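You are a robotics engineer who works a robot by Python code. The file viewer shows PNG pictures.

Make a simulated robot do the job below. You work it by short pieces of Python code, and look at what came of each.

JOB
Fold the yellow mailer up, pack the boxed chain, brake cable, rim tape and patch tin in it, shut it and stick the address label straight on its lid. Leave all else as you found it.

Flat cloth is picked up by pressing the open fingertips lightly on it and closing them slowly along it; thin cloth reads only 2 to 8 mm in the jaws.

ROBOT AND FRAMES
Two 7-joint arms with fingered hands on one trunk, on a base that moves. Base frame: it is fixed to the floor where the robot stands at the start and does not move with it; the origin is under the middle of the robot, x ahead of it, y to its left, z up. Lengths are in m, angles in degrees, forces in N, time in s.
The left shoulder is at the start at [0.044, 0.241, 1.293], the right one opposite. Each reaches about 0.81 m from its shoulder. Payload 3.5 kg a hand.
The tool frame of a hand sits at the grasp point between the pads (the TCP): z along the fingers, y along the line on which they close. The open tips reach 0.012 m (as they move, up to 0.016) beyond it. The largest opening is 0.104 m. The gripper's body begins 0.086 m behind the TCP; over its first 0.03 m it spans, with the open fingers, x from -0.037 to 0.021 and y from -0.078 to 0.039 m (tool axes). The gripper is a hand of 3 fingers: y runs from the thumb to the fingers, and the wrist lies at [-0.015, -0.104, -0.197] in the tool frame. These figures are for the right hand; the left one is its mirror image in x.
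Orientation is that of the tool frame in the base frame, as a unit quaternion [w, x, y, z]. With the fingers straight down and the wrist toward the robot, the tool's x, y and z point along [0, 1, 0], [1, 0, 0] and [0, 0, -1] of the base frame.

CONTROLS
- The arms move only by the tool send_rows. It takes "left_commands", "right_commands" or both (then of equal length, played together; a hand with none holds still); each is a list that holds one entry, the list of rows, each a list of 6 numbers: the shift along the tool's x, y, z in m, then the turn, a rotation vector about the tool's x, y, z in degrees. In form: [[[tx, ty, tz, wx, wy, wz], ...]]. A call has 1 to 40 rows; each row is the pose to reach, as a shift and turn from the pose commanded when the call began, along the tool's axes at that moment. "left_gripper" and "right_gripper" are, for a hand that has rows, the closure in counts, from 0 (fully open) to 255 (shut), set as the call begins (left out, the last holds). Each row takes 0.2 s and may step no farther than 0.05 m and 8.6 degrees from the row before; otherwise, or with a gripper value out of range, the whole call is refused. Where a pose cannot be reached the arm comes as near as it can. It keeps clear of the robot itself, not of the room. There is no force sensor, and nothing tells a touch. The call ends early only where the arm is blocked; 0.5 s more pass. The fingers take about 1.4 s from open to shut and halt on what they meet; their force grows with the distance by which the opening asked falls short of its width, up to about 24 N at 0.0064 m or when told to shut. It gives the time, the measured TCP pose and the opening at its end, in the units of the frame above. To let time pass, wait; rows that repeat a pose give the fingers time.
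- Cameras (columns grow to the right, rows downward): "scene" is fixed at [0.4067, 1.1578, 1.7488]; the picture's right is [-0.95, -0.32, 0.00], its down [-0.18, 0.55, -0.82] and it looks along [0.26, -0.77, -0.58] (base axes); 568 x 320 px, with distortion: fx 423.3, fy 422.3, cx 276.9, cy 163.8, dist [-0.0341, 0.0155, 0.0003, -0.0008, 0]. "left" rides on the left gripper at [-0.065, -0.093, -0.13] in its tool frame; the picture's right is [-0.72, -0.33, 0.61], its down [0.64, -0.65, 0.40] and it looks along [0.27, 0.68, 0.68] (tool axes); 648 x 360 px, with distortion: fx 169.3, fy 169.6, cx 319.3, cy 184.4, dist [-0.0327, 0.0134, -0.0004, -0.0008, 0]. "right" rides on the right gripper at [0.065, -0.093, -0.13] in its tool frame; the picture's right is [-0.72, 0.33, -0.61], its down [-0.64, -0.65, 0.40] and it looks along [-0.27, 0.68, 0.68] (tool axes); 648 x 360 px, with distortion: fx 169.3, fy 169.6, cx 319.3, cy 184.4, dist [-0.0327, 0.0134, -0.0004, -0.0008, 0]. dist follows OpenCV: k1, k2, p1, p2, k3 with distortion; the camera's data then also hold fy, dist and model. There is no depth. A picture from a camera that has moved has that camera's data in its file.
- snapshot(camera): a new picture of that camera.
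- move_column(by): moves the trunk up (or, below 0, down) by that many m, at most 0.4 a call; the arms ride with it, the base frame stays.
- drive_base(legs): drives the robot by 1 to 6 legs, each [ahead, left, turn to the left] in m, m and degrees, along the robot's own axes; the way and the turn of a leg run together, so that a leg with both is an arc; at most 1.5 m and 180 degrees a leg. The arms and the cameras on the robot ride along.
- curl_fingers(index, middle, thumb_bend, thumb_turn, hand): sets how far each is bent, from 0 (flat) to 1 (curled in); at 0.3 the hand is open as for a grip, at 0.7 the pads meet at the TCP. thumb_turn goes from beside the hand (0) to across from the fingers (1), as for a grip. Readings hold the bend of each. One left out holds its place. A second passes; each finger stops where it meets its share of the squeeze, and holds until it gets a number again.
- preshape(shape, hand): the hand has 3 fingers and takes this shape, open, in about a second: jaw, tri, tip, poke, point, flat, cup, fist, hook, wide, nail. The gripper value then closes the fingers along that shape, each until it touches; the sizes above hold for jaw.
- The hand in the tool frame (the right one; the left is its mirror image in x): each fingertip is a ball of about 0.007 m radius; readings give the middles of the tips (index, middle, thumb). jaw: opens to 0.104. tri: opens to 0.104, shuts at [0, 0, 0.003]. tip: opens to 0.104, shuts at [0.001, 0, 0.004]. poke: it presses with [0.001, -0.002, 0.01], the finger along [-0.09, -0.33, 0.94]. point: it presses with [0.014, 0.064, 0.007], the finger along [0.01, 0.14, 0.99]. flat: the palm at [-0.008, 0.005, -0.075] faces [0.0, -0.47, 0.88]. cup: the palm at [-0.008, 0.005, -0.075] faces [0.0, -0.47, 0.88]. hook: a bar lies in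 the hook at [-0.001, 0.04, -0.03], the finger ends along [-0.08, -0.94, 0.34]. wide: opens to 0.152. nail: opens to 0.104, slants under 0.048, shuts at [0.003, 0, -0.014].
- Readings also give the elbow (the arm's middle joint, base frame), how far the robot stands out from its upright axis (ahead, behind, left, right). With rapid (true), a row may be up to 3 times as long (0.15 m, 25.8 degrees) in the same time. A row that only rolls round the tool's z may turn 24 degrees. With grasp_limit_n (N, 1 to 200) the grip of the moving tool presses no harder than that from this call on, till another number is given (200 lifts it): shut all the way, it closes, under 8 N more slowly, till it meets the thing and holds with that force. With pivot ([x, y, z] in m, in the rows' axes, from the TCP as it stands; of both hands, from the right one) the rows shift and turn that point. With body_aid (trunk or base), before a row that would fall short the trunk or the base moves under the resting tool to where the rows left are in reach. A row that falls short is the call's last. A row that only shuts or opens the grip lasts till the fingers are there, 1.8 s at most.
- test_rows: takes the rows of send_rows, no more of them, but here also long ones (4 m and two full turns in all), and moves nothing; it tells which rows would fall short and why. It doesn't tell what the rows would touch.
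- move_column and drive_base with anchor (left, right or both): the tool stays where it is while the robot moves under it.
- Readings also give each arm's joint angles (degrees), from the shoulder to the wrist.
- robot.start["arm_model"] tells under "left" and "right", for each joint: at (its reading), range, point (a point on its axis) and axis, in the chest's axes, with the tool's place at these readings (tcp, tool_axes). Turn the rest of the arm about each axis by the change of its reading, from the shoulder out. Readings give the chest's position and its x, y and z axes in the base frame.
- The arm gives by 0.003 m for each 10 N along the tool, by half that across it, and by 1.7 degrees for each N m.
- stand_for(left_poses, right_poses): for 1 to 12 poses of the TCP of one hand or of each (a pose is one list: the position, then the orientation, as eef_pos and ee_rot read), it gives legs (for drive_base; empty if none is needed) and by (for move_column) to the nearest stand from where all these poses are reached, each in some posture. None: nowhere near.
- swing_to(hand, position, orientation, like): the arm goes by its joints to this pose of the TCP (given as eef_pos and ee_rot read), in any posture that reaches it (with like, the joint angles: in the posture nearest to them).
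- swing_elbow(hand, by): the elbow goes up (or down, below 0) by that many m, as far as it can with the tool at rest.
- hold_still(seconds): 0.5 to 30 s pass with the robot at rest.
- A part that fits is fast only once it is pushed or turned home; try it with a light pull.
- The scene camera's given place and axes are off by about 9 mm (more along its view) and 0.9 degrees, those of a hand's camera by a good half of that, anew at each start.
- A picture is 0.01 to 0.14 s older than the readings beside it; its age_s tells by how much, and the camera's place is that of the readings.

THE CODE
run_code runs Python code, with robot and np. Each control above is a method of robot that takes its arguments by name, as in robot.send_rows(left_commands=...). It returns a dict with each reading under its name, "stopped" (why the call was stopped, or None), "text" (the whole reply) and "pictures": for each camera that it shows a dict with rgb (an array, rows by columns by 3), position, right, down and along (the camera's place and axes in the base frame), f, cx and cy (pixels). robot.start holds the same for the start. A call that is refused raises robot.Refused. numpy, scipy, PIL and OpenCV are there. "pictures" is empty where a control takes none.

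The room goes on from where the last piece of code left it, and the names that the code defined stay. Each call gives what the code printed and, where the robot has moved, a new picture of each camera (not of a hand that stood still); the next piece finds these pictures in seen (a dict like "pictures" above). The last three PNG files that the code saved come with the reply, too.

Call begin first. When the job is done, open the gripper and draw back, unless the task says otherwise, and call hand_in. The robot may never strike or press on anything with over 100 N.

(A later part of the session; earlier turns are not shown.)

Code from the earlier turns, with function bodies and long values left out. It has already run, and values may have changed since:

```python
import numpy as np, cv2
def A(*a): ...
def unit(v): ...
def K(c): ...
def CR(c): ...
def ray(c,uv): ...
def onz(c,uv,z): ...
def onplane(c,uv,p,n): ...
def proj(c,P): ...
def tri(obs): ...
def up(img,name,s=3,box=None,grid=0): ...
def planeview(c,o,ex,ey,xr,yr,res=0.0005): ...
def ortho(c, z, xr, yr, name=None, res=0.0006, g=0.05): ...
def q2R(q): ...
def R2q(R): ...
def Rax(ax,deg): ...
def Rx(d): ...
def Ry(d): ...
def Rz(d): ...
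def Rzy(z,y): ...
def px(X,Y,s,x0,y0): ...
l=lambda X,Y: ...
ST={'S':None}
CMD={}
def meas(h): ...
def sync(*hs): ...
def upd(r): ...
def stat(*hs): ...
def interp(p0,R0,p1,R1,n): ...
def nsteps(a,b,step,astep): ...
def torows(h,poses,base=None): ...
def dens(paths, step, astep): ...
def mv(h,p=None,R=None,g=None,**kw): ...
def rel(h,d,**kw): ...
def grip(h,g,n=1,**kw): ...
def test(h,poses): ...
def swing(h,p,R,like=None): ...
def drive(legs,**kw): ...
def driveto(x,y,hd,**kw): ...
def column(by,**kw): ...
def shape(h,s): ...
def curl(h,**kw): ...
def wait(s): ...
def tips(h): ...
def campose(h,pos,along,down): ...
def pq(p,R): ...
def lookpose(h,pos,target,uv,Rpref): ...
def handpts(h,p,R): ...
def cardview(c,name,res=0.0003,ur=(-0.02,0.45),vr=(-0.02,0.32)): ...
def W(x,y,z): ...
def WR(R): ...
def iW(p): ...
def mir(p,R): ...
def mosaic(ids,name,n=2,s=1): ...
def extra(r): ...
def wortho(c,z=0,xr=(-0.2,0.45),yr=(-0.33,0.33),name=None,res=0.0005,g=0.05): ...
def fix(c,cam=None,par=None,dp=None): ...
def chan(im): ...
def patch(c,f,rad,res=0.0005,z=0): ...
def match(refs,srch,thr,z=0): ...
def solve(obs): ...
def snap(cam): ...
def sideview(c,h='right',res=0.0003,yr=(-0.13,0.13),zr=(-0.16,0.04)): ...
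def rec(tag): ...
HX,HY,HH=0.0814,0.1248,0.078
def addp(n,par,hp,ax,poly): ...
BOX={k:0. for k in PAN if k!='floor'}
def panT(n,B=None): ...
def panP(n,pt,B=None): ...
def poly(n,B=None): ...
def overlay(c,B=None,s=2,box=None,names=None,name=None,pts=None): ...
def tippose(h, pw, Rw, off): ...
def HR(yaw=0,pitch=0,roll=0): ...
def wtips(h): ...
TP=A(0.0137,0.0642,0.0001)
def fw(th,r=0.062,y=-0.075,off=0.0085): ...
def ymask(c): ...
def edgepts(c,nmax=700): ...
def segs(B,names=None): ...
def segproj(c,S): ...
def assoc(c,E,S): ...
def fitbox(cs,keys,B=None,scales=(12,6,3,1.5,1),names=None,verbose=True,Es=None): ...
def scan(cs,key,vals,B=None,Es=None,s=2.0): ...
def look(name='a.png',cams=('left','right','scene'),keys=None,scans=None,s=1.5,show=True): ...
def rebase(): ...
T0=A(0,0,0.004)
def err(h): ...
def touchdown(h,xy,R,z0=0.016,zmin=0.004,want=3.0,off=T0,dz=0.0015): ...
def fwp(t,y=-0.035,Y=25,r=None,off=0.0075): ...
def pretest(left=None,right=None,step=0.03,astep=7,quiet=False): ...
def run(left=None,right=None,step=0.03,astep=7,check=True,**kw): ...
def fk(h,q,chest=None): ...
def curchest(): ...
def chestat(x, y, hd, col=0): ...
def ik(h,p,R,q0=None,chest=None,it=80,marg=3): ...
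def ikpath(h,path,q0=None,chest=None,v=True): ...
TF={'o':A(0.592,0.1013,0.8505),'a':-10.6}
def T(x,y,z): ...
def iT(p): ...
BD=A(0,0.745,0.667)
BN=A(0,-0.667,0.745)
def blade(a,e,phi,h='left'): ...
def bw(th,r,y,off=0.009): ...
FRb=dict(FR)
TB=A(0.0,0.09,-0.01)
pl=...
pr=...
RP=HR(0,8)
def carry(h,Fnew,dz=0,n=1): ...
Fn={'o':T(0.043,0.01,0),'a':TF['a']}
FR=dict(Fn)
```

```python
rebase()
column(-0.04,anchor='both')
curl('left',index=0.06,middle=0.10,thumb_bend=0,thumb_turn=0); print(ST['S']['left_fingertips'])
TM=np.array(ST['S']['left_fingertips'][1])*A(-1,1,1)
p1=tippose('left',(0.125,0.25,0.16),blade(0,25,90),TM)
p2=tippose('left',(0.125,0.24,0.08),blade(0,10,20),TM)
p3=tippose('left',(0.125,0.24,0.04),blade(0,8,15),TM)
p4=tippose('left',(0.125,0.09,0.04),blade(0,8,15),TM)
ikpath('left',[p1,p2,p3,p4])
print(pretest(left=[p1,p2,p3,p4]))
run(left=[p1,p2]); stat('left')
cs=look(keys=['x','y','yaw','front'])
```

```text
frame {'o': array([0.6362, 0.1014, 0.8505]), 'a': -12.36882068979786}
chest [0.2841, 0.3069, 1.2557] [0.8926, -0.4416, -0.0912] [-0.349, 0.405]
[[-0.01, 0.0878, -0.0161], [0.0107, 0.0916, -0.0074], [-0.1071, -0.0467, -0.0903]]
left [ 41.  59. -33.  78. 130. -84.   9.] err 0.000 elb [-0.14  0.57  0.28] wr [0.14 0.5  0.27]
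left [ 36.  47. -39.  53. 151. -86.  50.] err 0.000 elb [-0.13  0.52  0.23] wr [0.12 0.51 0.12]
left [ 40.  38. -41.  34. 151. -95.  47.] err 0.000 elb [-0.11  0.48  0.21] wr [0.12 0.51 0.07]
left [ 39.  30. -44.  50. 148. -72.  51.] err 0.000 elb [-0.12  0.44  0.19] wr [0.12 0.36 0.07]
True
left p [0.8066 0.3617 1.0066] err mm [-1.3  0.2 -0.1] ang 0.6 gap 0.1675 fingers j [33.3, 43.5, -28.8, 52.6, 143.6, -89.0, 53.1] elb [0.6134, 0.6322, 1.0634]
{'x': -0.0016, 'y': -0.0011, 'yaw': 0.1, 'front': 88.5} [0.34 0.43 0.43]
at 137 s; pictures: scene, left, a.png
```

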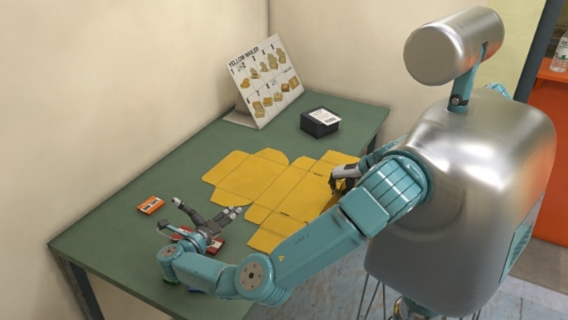

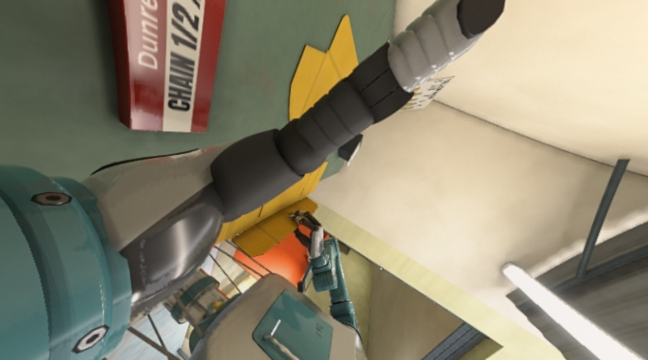

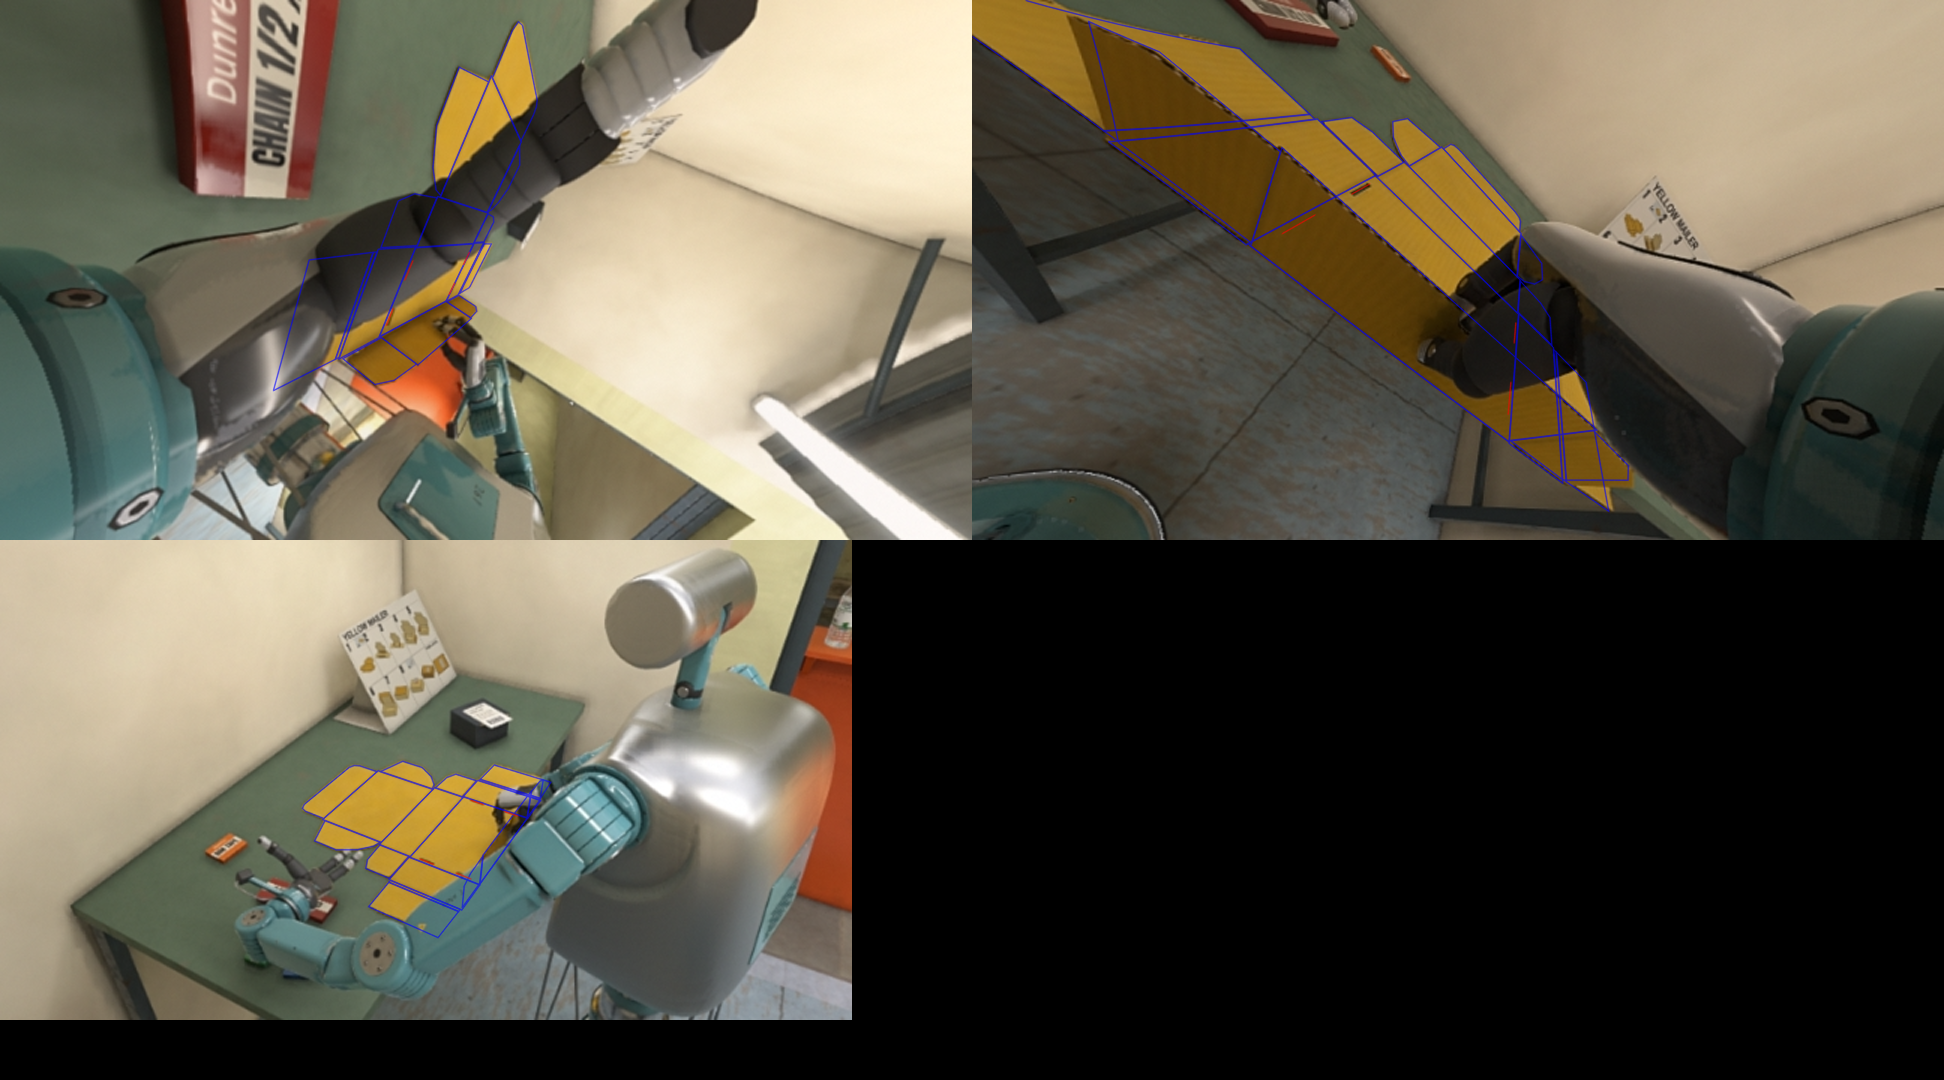

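```python
def about(pose,piv,Rw):
    p,R=pose;Rb=Rz(FR['a'])@Rw@Rz(-FR['a']);c=W(*piv);return c+Rb@(p-c),Rb@R
RP0=CMD['right']; piv=(iW(T(0,0.01,0))[0],0,0); print(piv)
def setseesaw(t):
    v=A(*piv)+Ry(-t)@(-A(*piv));BOX.update(x=v[0],z=v[2],pitch=-t)
run(right=[about(RP0,piv,Ry(-t)) for t in (5,10,15,20,25,28)],astep=2.5); print(err('right'))
setseesaw(26); BOX['back']=-6; BOX['lid']=-3
cs=look(keys=['x','y','z','yaw','pitch','front','back','lid'])
print(iW(poly('back')),iW(poly('beL')))
```

```text
(np.float64(-0.04351128952384775), 0, 0)
[-1.4  0.6  0.1]
{'x': -0.0068, 'y': 0.0034, 'z': 0.0163, 'yaw': 0.1, 'pitch': -21.5, 'front': 81.3, 'back': -5.8, 'lid': 1.3} [0.27 0.53 0.53]
[[ 0.0687 -0.1192  0.0471]
 [ 0.0683  0.1264  0.0471]
 [ 0.1436  0.1265  0.0683]
 [ 0.144  -0.1191  0.0683]] [[0.0713 0.1264 0.048 ]
 [0.0711 0.2039 0.048 ]
 [0.1265 0.204  0.0635]
 [0.1386 0.1792 0.0669]
 [0.1415 0.1265 0.0677]]
at 140 s; pictures: scene, right, a.png
```

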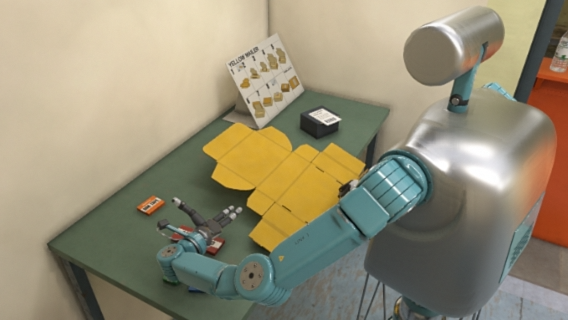

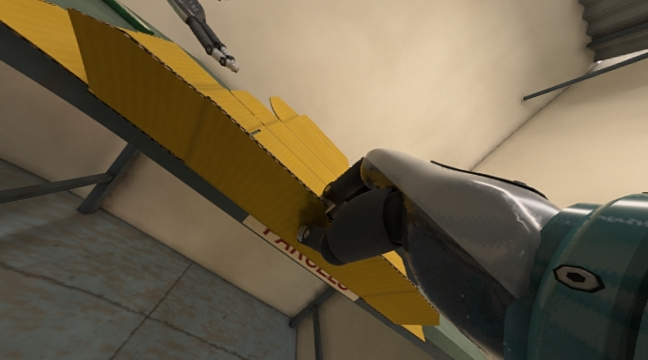

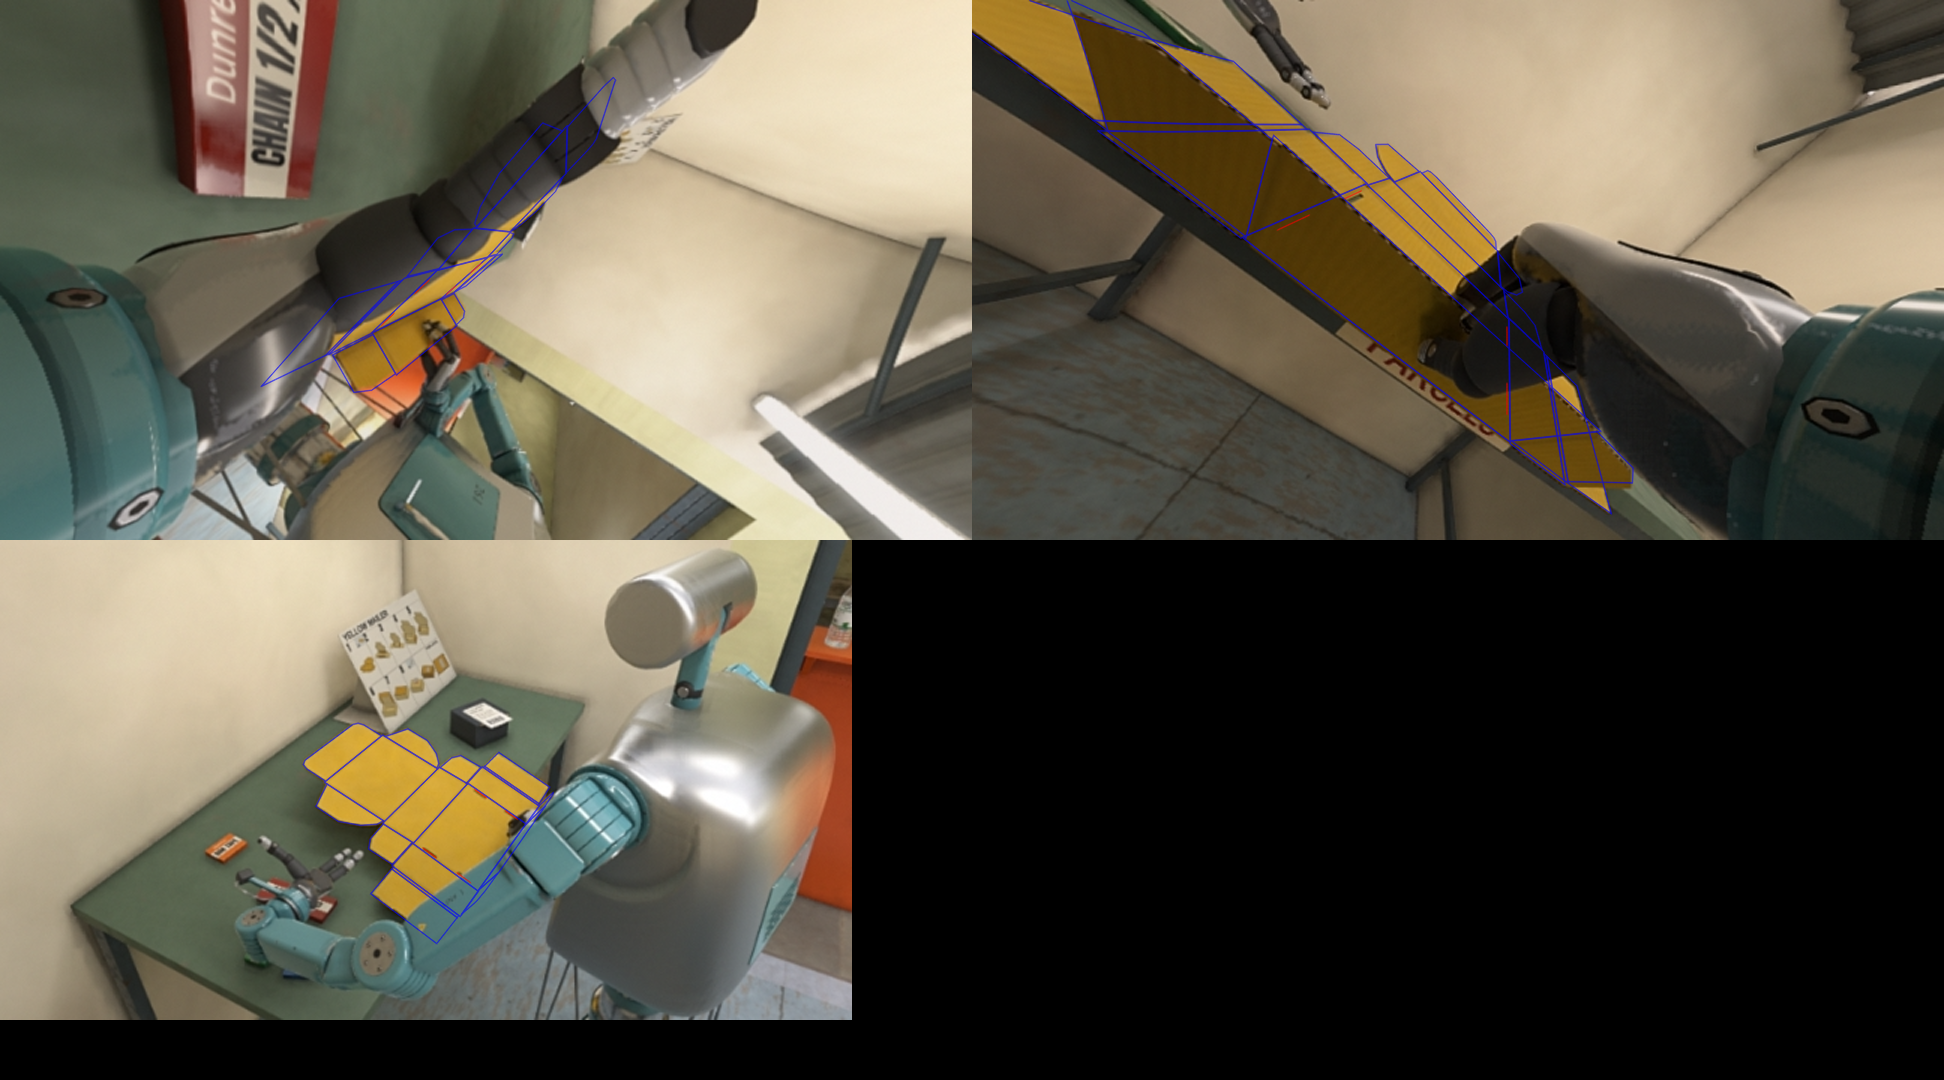

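```python
run(right=[about(RP0,piv,Ry(-t)) for t in (32,36,40)],astep=2.5); print(err('right'))
setseesaw(33); BOX['front']=81
cs=look(keys=['x','y','z','yaw','pitch','front','back','lid'],show=False)
print(iW(poly('beL')))
assert iW(poly('beL'))[2,2]>0.08
run(left=[tippose('left',(0.122,0.24,0.044),blade(0,11,15),TM),tippose('left',(0.122,0.085,0.044),blade(0,11,15),TM)],step=0.02); stat('left')
cs=look(keys=['x','y','z','yaw','pitch','front','back','lid'])
```

```text
[0.  0.4 0.4]
{'x': -0.01, 'y': 0.0018, 'z': 0.0211, 'yaw': 0.3, 'pitch': -32.1, 'front': 80.7, 'back': -5.2, 'lid': 0.7} [0.61 0.42 0.54]
[[0.0606 0.1249 0.0666]
 [0.0602 0.2024 0.0666]
 [0.1115 0.2027 0.0926]
 [0.1227 0.178  0.0983]
 [0.1257 0.1253 0.0996]]
left p [0.7757 0.2087 0.972 ] err mm [-1.4  0.7 -0.4] ang 0.4 gap 0.1675 fingers j [34.9, 29.4, -35.0, 58.5, 136.4, -69.9, 59.1] elb [0.6056, 0.5631, 1.027]
{'x': -0.0084, 'y': 0.0005, 'z': 0.0216, 'yaw': 0.4, 'pitch': -32.5, 'front': 82.2, 'back': -7.3, 'lid': 2.9} [0.48 0.42 0.54]
at 143 s; pictures: scene, right, left, a.png
```

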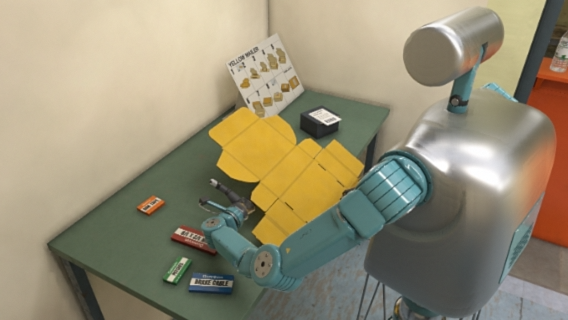

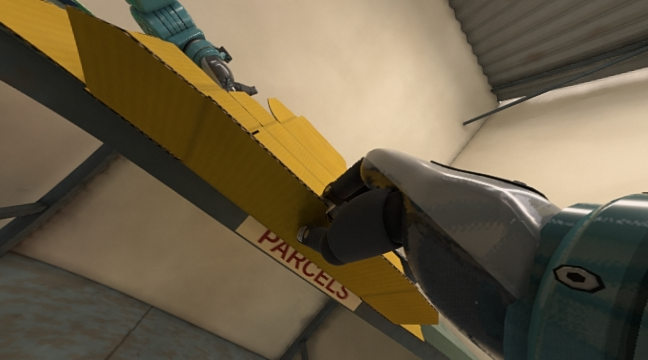

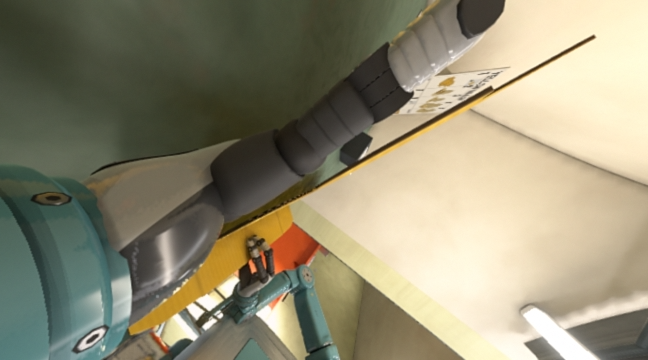

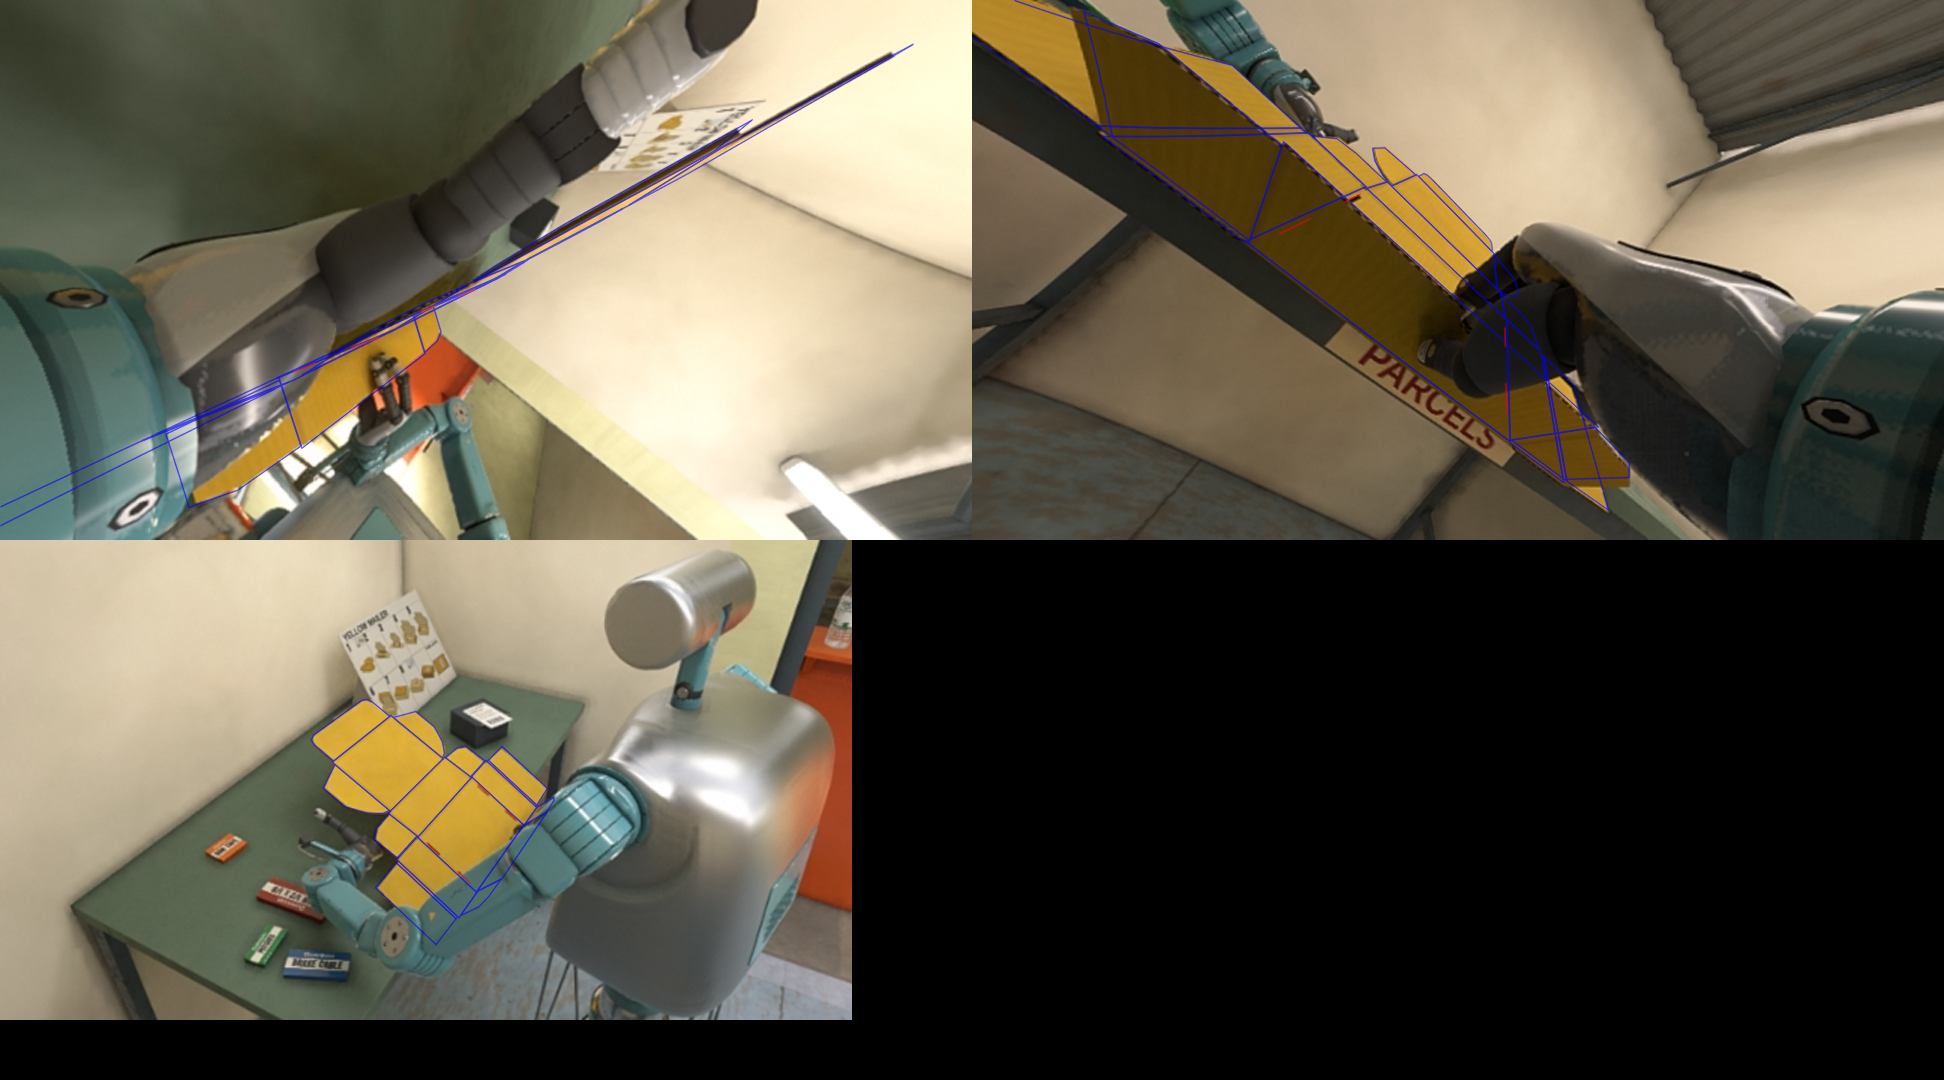

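```python
run(left=[tippose('left',(0.124,0.085,0.04),blade(12,11,35),TM)])
run(right=[about(RP0,piv,Ry(-t)) for t in (35,30,25,20,16,14)],astep=2.5); print(err('right'),err('left'))
setseesaw(15); BOX['back']=0; BOX['front']=86
cs=look(keys=['x','y','z','yaw','pitch','roll','front','back','lid','beL']); stat()
```

```text
[ 0.7  1.1 -2.1] [-2.4  0.7  3.3]
{'x': -0.0062, 'y': 0.0006, 'z': 0.0153, 'yaw': 0.6, 'pitch': -14.9, 'roll': 1.8, 'front': 88.4, 'back': -1.6, 'lid': -1.0, 'beL': 3.4} [0.33 0.5  0.44]
left p [0.7682 0.2168 0.9659] err mm [-2.2  1.2  3.3] ang 1.7 gap 0.1691 fingers j [56.7, 15.5, -44.5, 12.3, 133.4, -98.9, 27.8] elb [0.654, 0.4605, 1.0882]
right p [0.5465 0.12   0.8858] err mm [ 1.   1.  -2.1] ang 0.3 gap 0.0 jaw j [38.2, 35.0, -91.6, 131.4, -25.8, -83.2, 79.7] elb [0.2567, -0.1155, 1.0282]
at 148 s; pictures: scene, right, left, a.png
```

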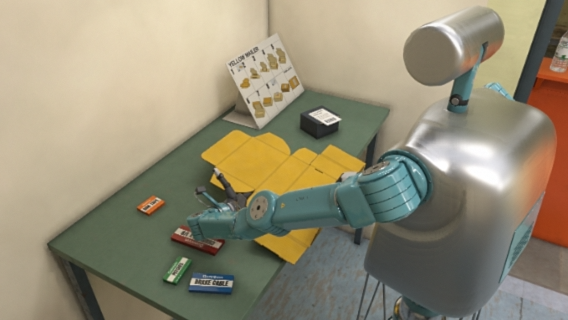

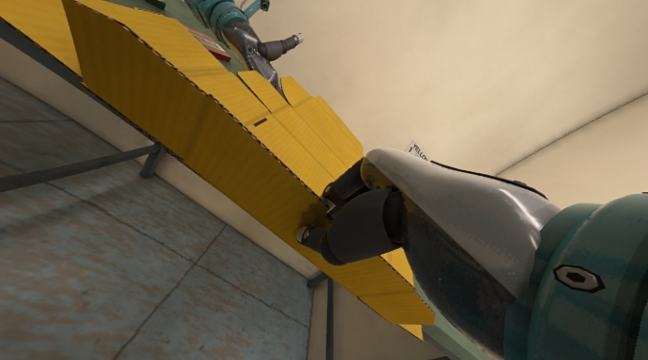

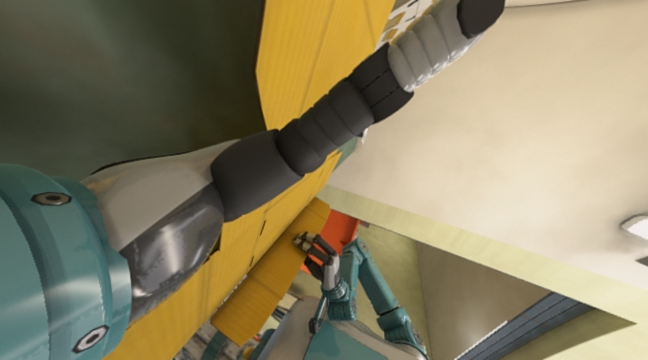

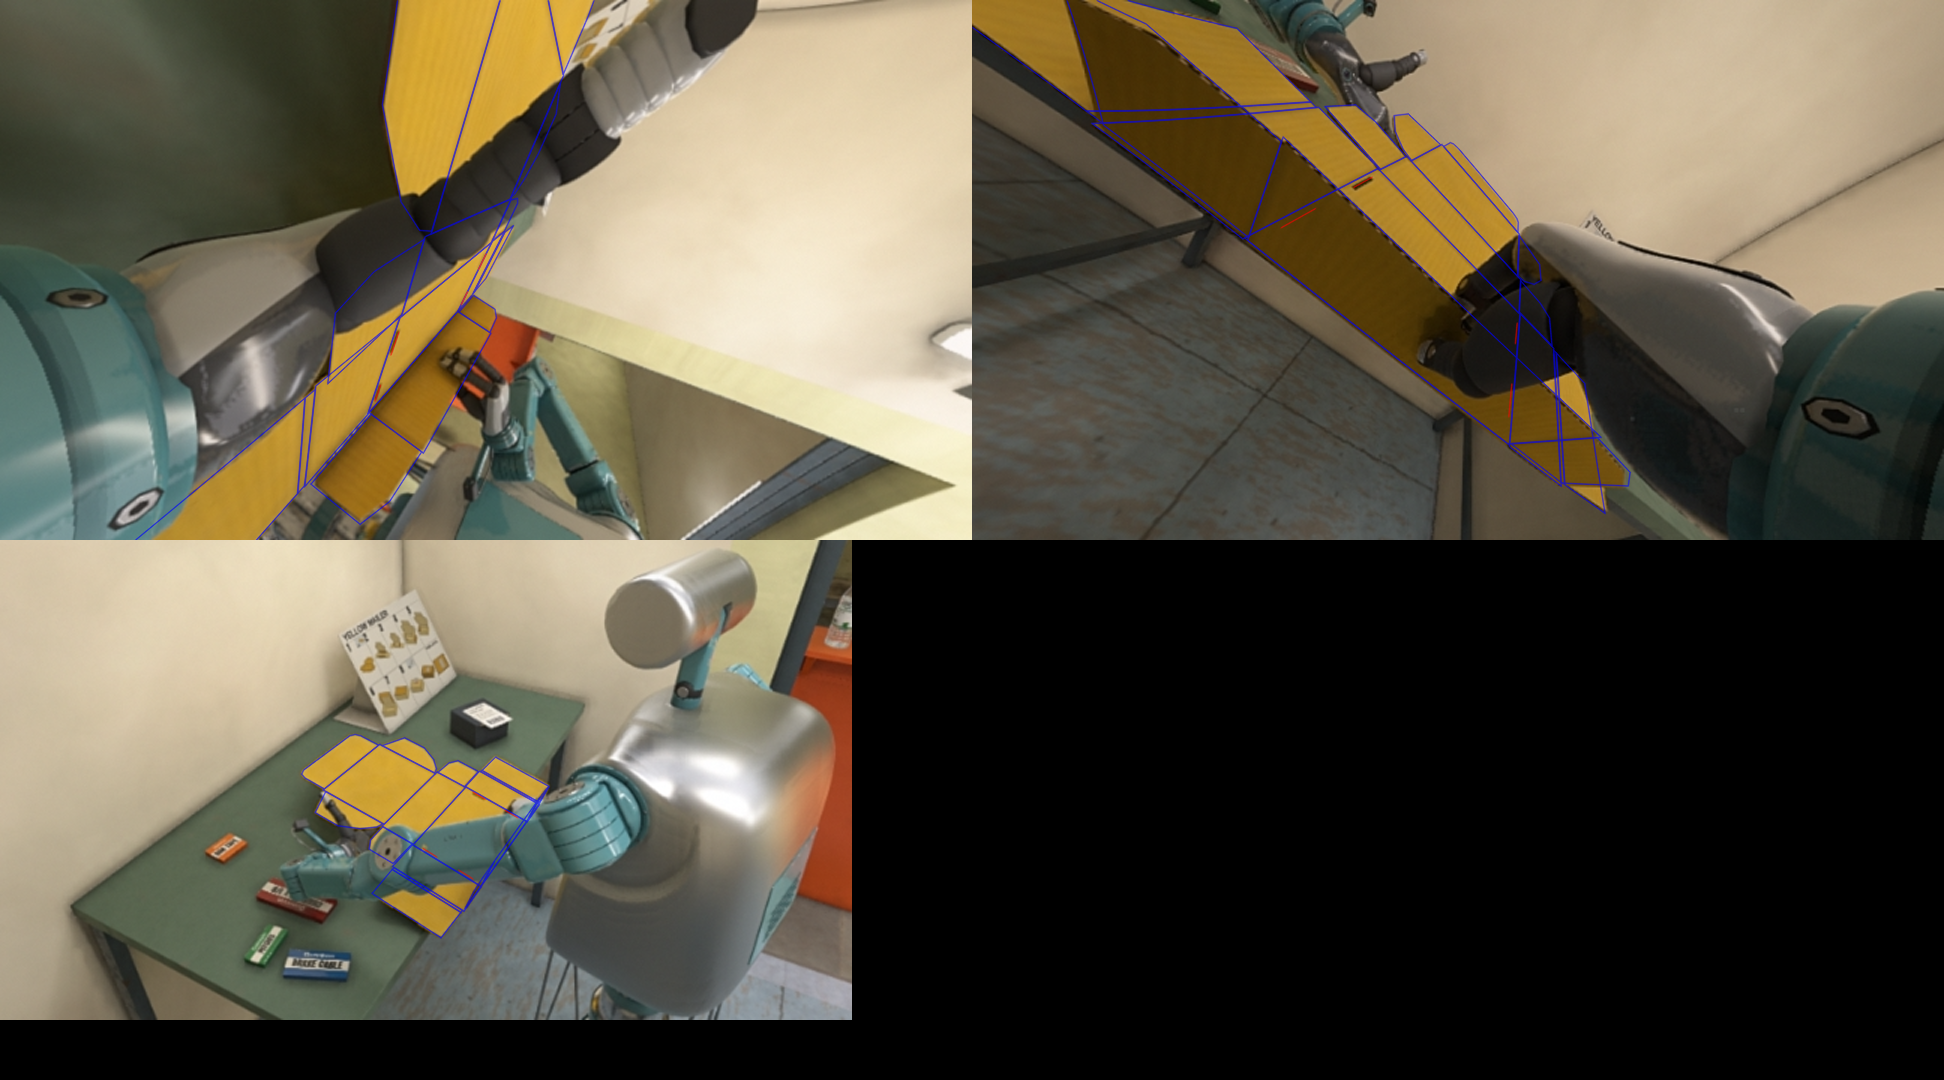

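```python
sync('left')
grip('right',130)
p,R=CMD['right']
RHd=HR(30,12)
run(right=[(p-R[:,2]*0.07,R),tippose('right',(-0.03,0.03,0.125),RHd,T0)],step=0.02)
grip('right',255)
run(right=[tippose('right',(0.015,0.055,0.09),RHd,T0),tippose('right',(0.015,0.055,0.05),RHd,T0)],step=0.02)
cs=look(keys=['x','y','z','yaw','pitch','roll','front','back','lid','beL']); stat(); print(wtips('left'))
```

```text
PRETEST (9 rows): ["right hand would fall short: row 2, 3, 4, 5 (row 2: the arm would meet the robot's body; short by 0.016 m and 0.0 degrees; another posture of the arm reaches the last pose; with body_aid the robot looks for a place from which the rows are in reach)"]
Traceback (most recent call last):
  File "code38", line 6, in <module>
    run(right=[(p-R[:,2]*0.07,R),tippose('right',(-0.03,0.03,0.125),RHd,T0)],step=0.02)
    ~~~^^^^^^^^^^^^^^^^^^^^^^^^^^^^^^^^^^^^^^^^^^^^^^^^^^^^^^^^^^^^^^^^^^^^^^^^^^^^^^^^
RuntimeError: pretest failed; nothing moved
at 149 s; pictures: scene, right
```

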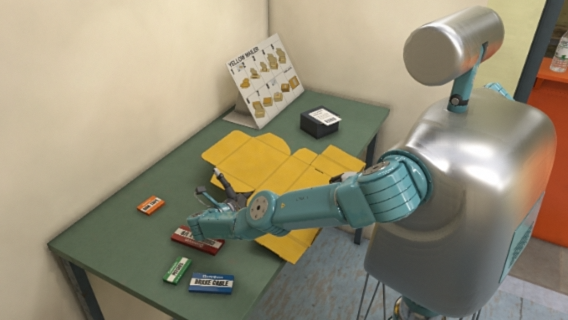

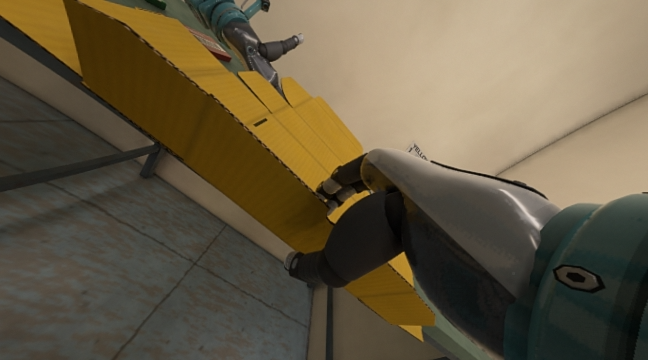

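```python
print(iW(CMD['right'][0]), iW(poly('front')))
run(right=[tippose('right',(-0.096,0.0,0.06),HR(5,12),T0),tippose('right',(-0.095,0.0,0.10),HR(15,8),T0),tippose('right',(-0.03,0.03,0.125),RHd,T0)],step=0.02)
grip('right',255)
run(right=[tippose('right',(0.015,0.055,0.09),RHd,T0),tippose('right',(0.015,0.055,0.05),RHd,T0)],step=0.02)
cs=look(keys=['x','y','z','yaw','pitch','roll','front','back','lid','beL']); stat(); print(wtips('left'))
```

```text
[-0.0924 -0.0022  0.0374] [[-0.0828 -0.123  -0.0083]
 [-0.0874  0.1225 -0.0009]
 [-0.1096  0.1198  0.0744]
 [-0.1051 -0.1256  0.067 ]]
{'x': -0.0056, 'y': -0.001, 'z': 0.0149, 'yaw': 1.0, 'pitch': -15.3, 'roll': 2.2, 'front': 90.4, 'back': -3.0, 'lid': 0.2, 'beL': 2.7} [0.32 0.32 0.34]
left p [0.7681 0.2166 0.9658] err mm [-0.1 -0.2 -0.1] ang 0.2 gap 0.1692 fingers j [57.0, 15.1, -44.4, 11.3, 133.2, -99.2, 27.4] elb [0.6531, 0.457, 1.0861]
right p [0.6604 0.1529 0.9016] err mm [-1.5  1.3 -2.8] ang 0.4 gap 0.0 jaw j [57.4, 26.8, -82.7, 109.9, 21.5, -53.7, 47.3] elb [0.3499, -0.1182, 1.0814]
[[0.1508 0.0893 0.0405]
 [0.1207 0.0859 0.0427]
 [0.2288 0.2061 0.1599]]
at 156 s; pictures: scene, right, a.png
```

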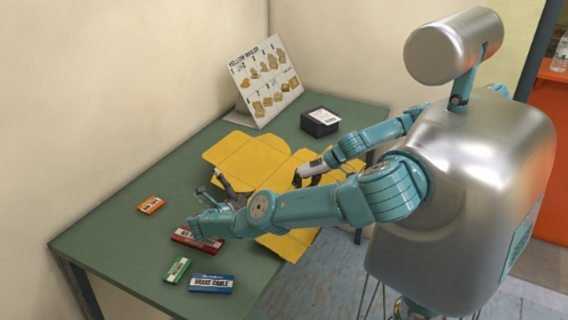

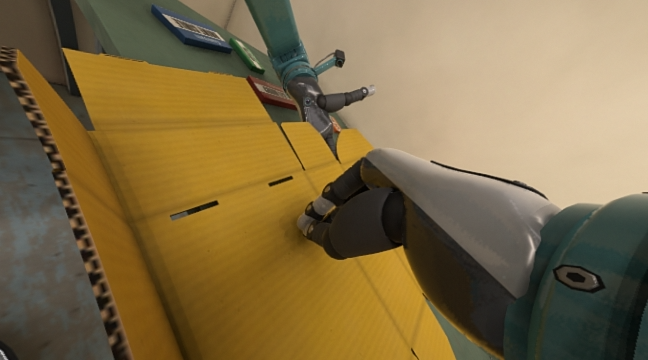

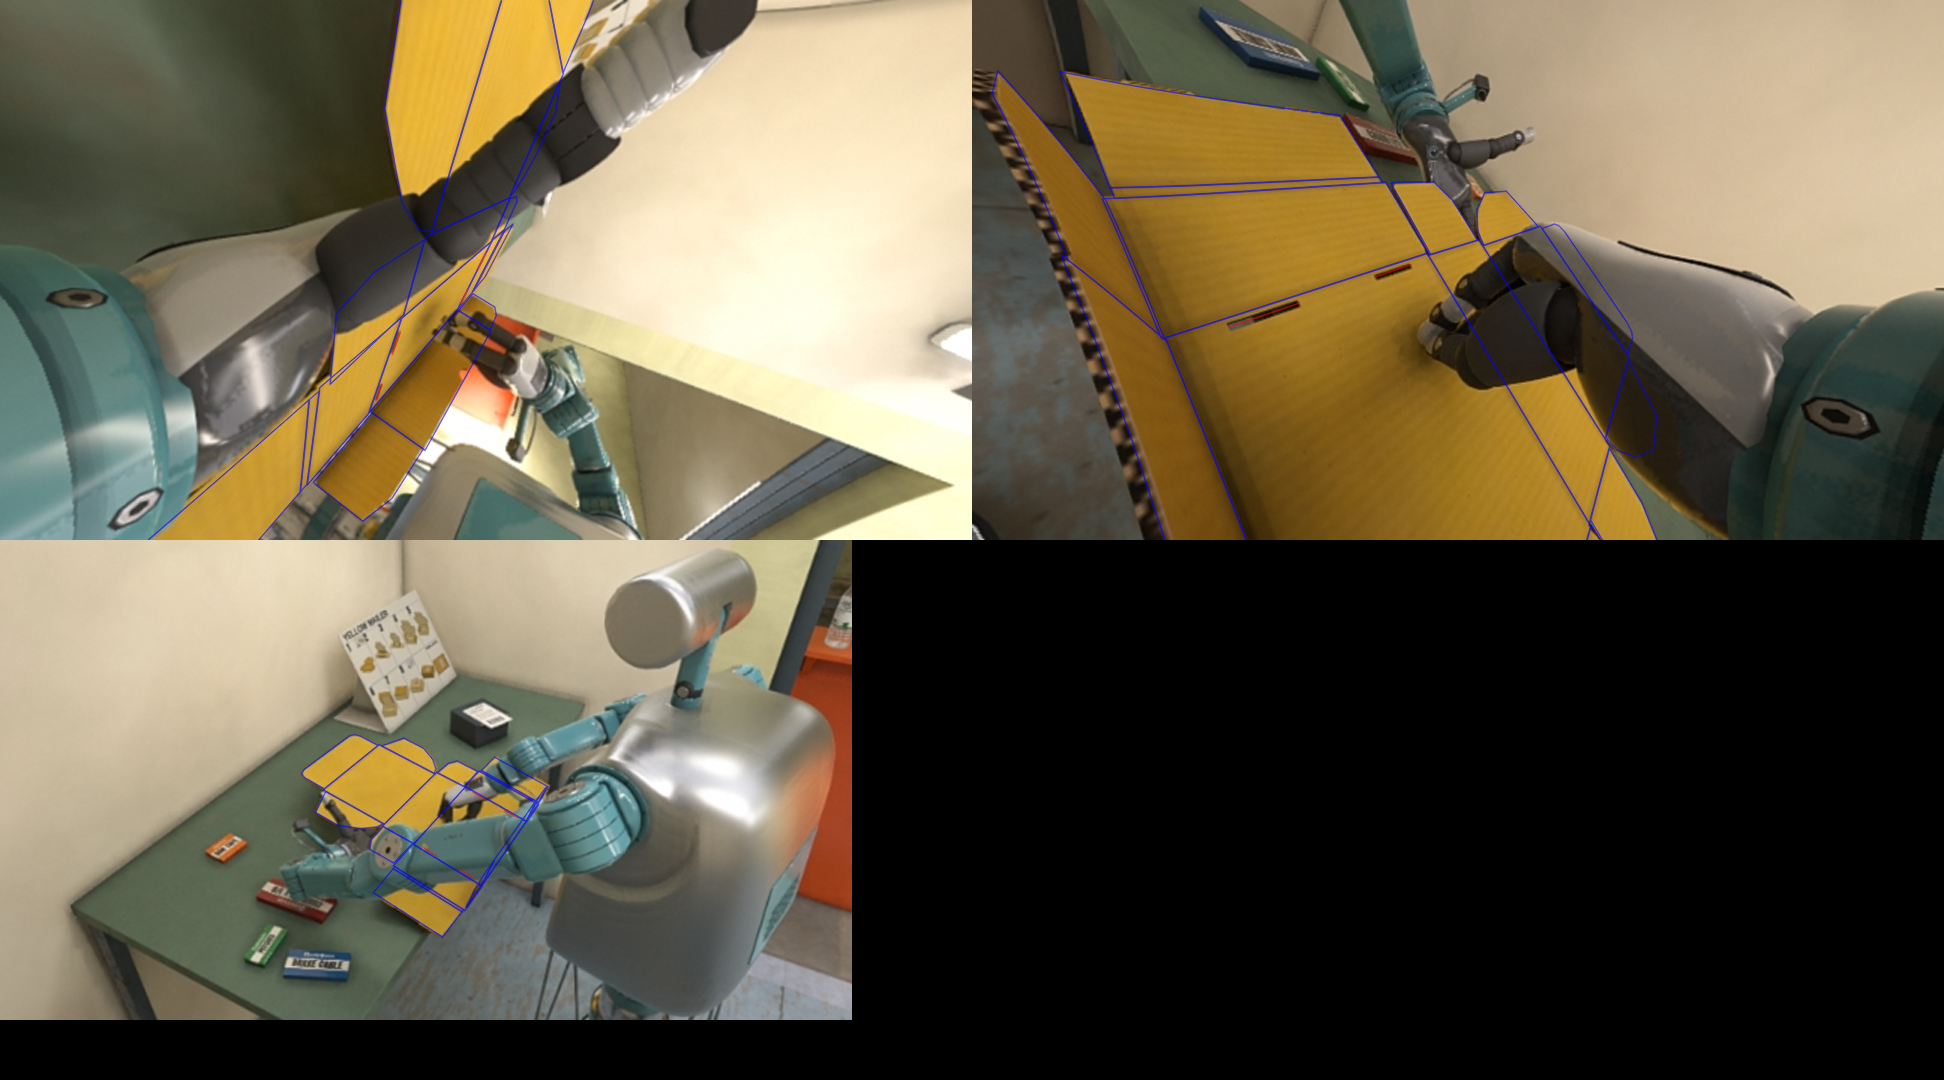

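```python
print(ST['S']['left_fingertips'],ST['S']['left_bend'])
def bwp(t,r=None,y=0.085,a=8,e=11,dphi=-8,off=0.009):
    r=0.054 if r is None else r
    return tippose('left',bw(t,r,y,off),blade(a,e,t+dphi),TM)
run(right=[tippose('right',(0.016,0.055,0.035),RHd,T0)],step=0.01)
run(left=[bwp(52)],right=[tippose('right',(0.02,0.055,0.013),RHd,T0)],step=0.004,astep=3); print(err('right'),err('left'))
for z in (0.011,0.009,0.008):
    run(right=[tippose('right',(0.02,0.055,z),RHd,T0)]); print(err('right'),wtips('right')[:,2])
BOX.update(z=0,pitch=0,roll=0,x=0,back=50)
cs=look(keys=['x','y','yaw','front','back','lid','beL'],scans={'back':np.arange(30,70,2)}); print(wtips('left'))
```

```text
[[-0.0115, 0.0978, -0.0272], [0.0107, 0.0916, -0.0074], [-0.1071, -0.0467, -0.0903]] [0.0, 0.1, 0.0, 0.03]
[-0.9  2.8  3.6] [ 0.9  0.4 -1.6]
OFF ['right']
right p [0.6671 0.1527 0.8717] err mm [0.3 2.1 6.3] ang 0.5 gap 0.0 jaw j [54.3, 25.6, -83.2, 104.8, 18.3, -49.0, 46.7] elb [0.3429, -0.1084, 1.0668]
Traceback (most recent call last):
  File "code40", line 9, in <module>
    run(right=[tippose('right',(0.02,0.055,z),RHd,T0)]); print(err('right'),wtips('right')[:,2])
    ~~~^^^^^^^^^^^^^^^^^^^^^^^^^^^^^^^^^^^^^^^^^^^^^^^^
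RuntimeError: move not completed
at 159 s; pictures: scene, right, left
```

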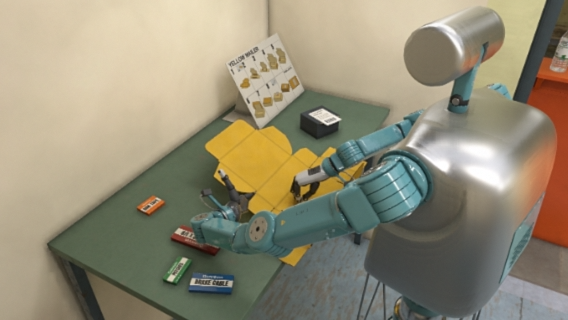

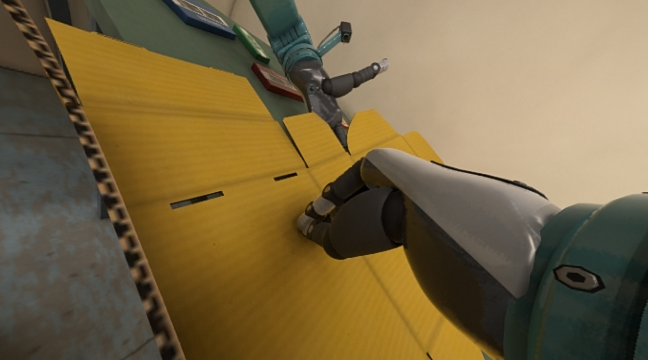

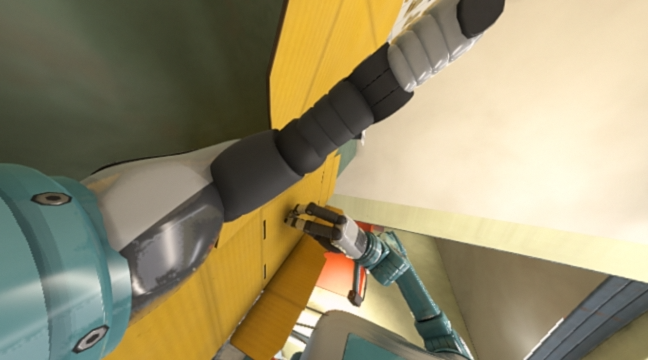

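```python
src=open('lib4.py').read()
src=src[src.index('def run('):src.index('HX,HY')].replace('def run(','def _run2(').replace("""print('OFF',bad); stat(*D.keys()); sync(*D.keys());""","""print('OFF',bad); stat(*D.keys())
            if r.get('stopped') or any('short' in k or 'reach' in k for k in nk): sync(*D.keys())
            elif i+40<n: print('(rows left unsent)')
           """).replace("or any('short' in k for k in nk):","or any('short' in k or 'reach' in k for k in nk):").replace('tol=0.006','tol=0.009')
print(src[-600:]); exec(src); open('lib8.py','w').write(src)
CMD['right']=tippose('right',(0.02,0.055,0.011),RHd,T0)
BOX.update(z=0.004,pitch=-4,roll=0,x=0,back=35)
cs=look(keys=['x','y','z','pitch','roll','yaw','front','back','lid','beL'],scans={'back':np.arange(20,70,2)}); print(wtips('left'),wtips('right'),ST['S']['left_bend'],ST['S']['right_fingertips'])
```

```text
r[k] for k in nk})
        for h in D: CMD[h]=D[h][min(i+39,n-1)]
        bad=[h for h in D if np.linalg.norm(meas(h)[0]-CMD[h][0])>tol or np.degrees(Rot.from_matrix(meas(h)[1].T@CMD[h][1]).magnitude())>2.5*tol/0.006]
        if r.get('stopped') or bad or any('short' in k or 'reach' in k for k in nk):
            print('OFF',bad); stat(*D.keys())
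            if r.get('stopped') or any('short' in k or 'reach' in k for k in nk): sync(*D.keys())
            elif i+40<n: print('(rows left unsent)')
            ST['ok']=False; raise RuntimeError('move not completed')
    ST['ok']=True
    return r

{'x': -0.0026, 'y': -0.0001, 'z': 0.0028, 'pitch': -7.3, 'roll': 0.8, 'yaw': 0.9, 'front': 89.3, 'back': 23.3, 'lid': -5.3, 'beL': 4.5} [0.28 0.36 0.34]
[[0.1524 0.0899 0.0374]
 [0.123  0.0847 0.0341]
 [0.2056 0.2103 0.1677]] [[0.0176 0.0628 0.0182]
 [0.0258 0.047  0.0189]
 [0.0189 0.0543 0.0202]] [0.0, 0.09, 0.0, 0.03] [[0.006, 0.001, 0.0033], [-0.0118, 0.0003, 0.0024], [-0.002, -0.0016, 0.0007]]
at 159 s; pictures: a.png
```

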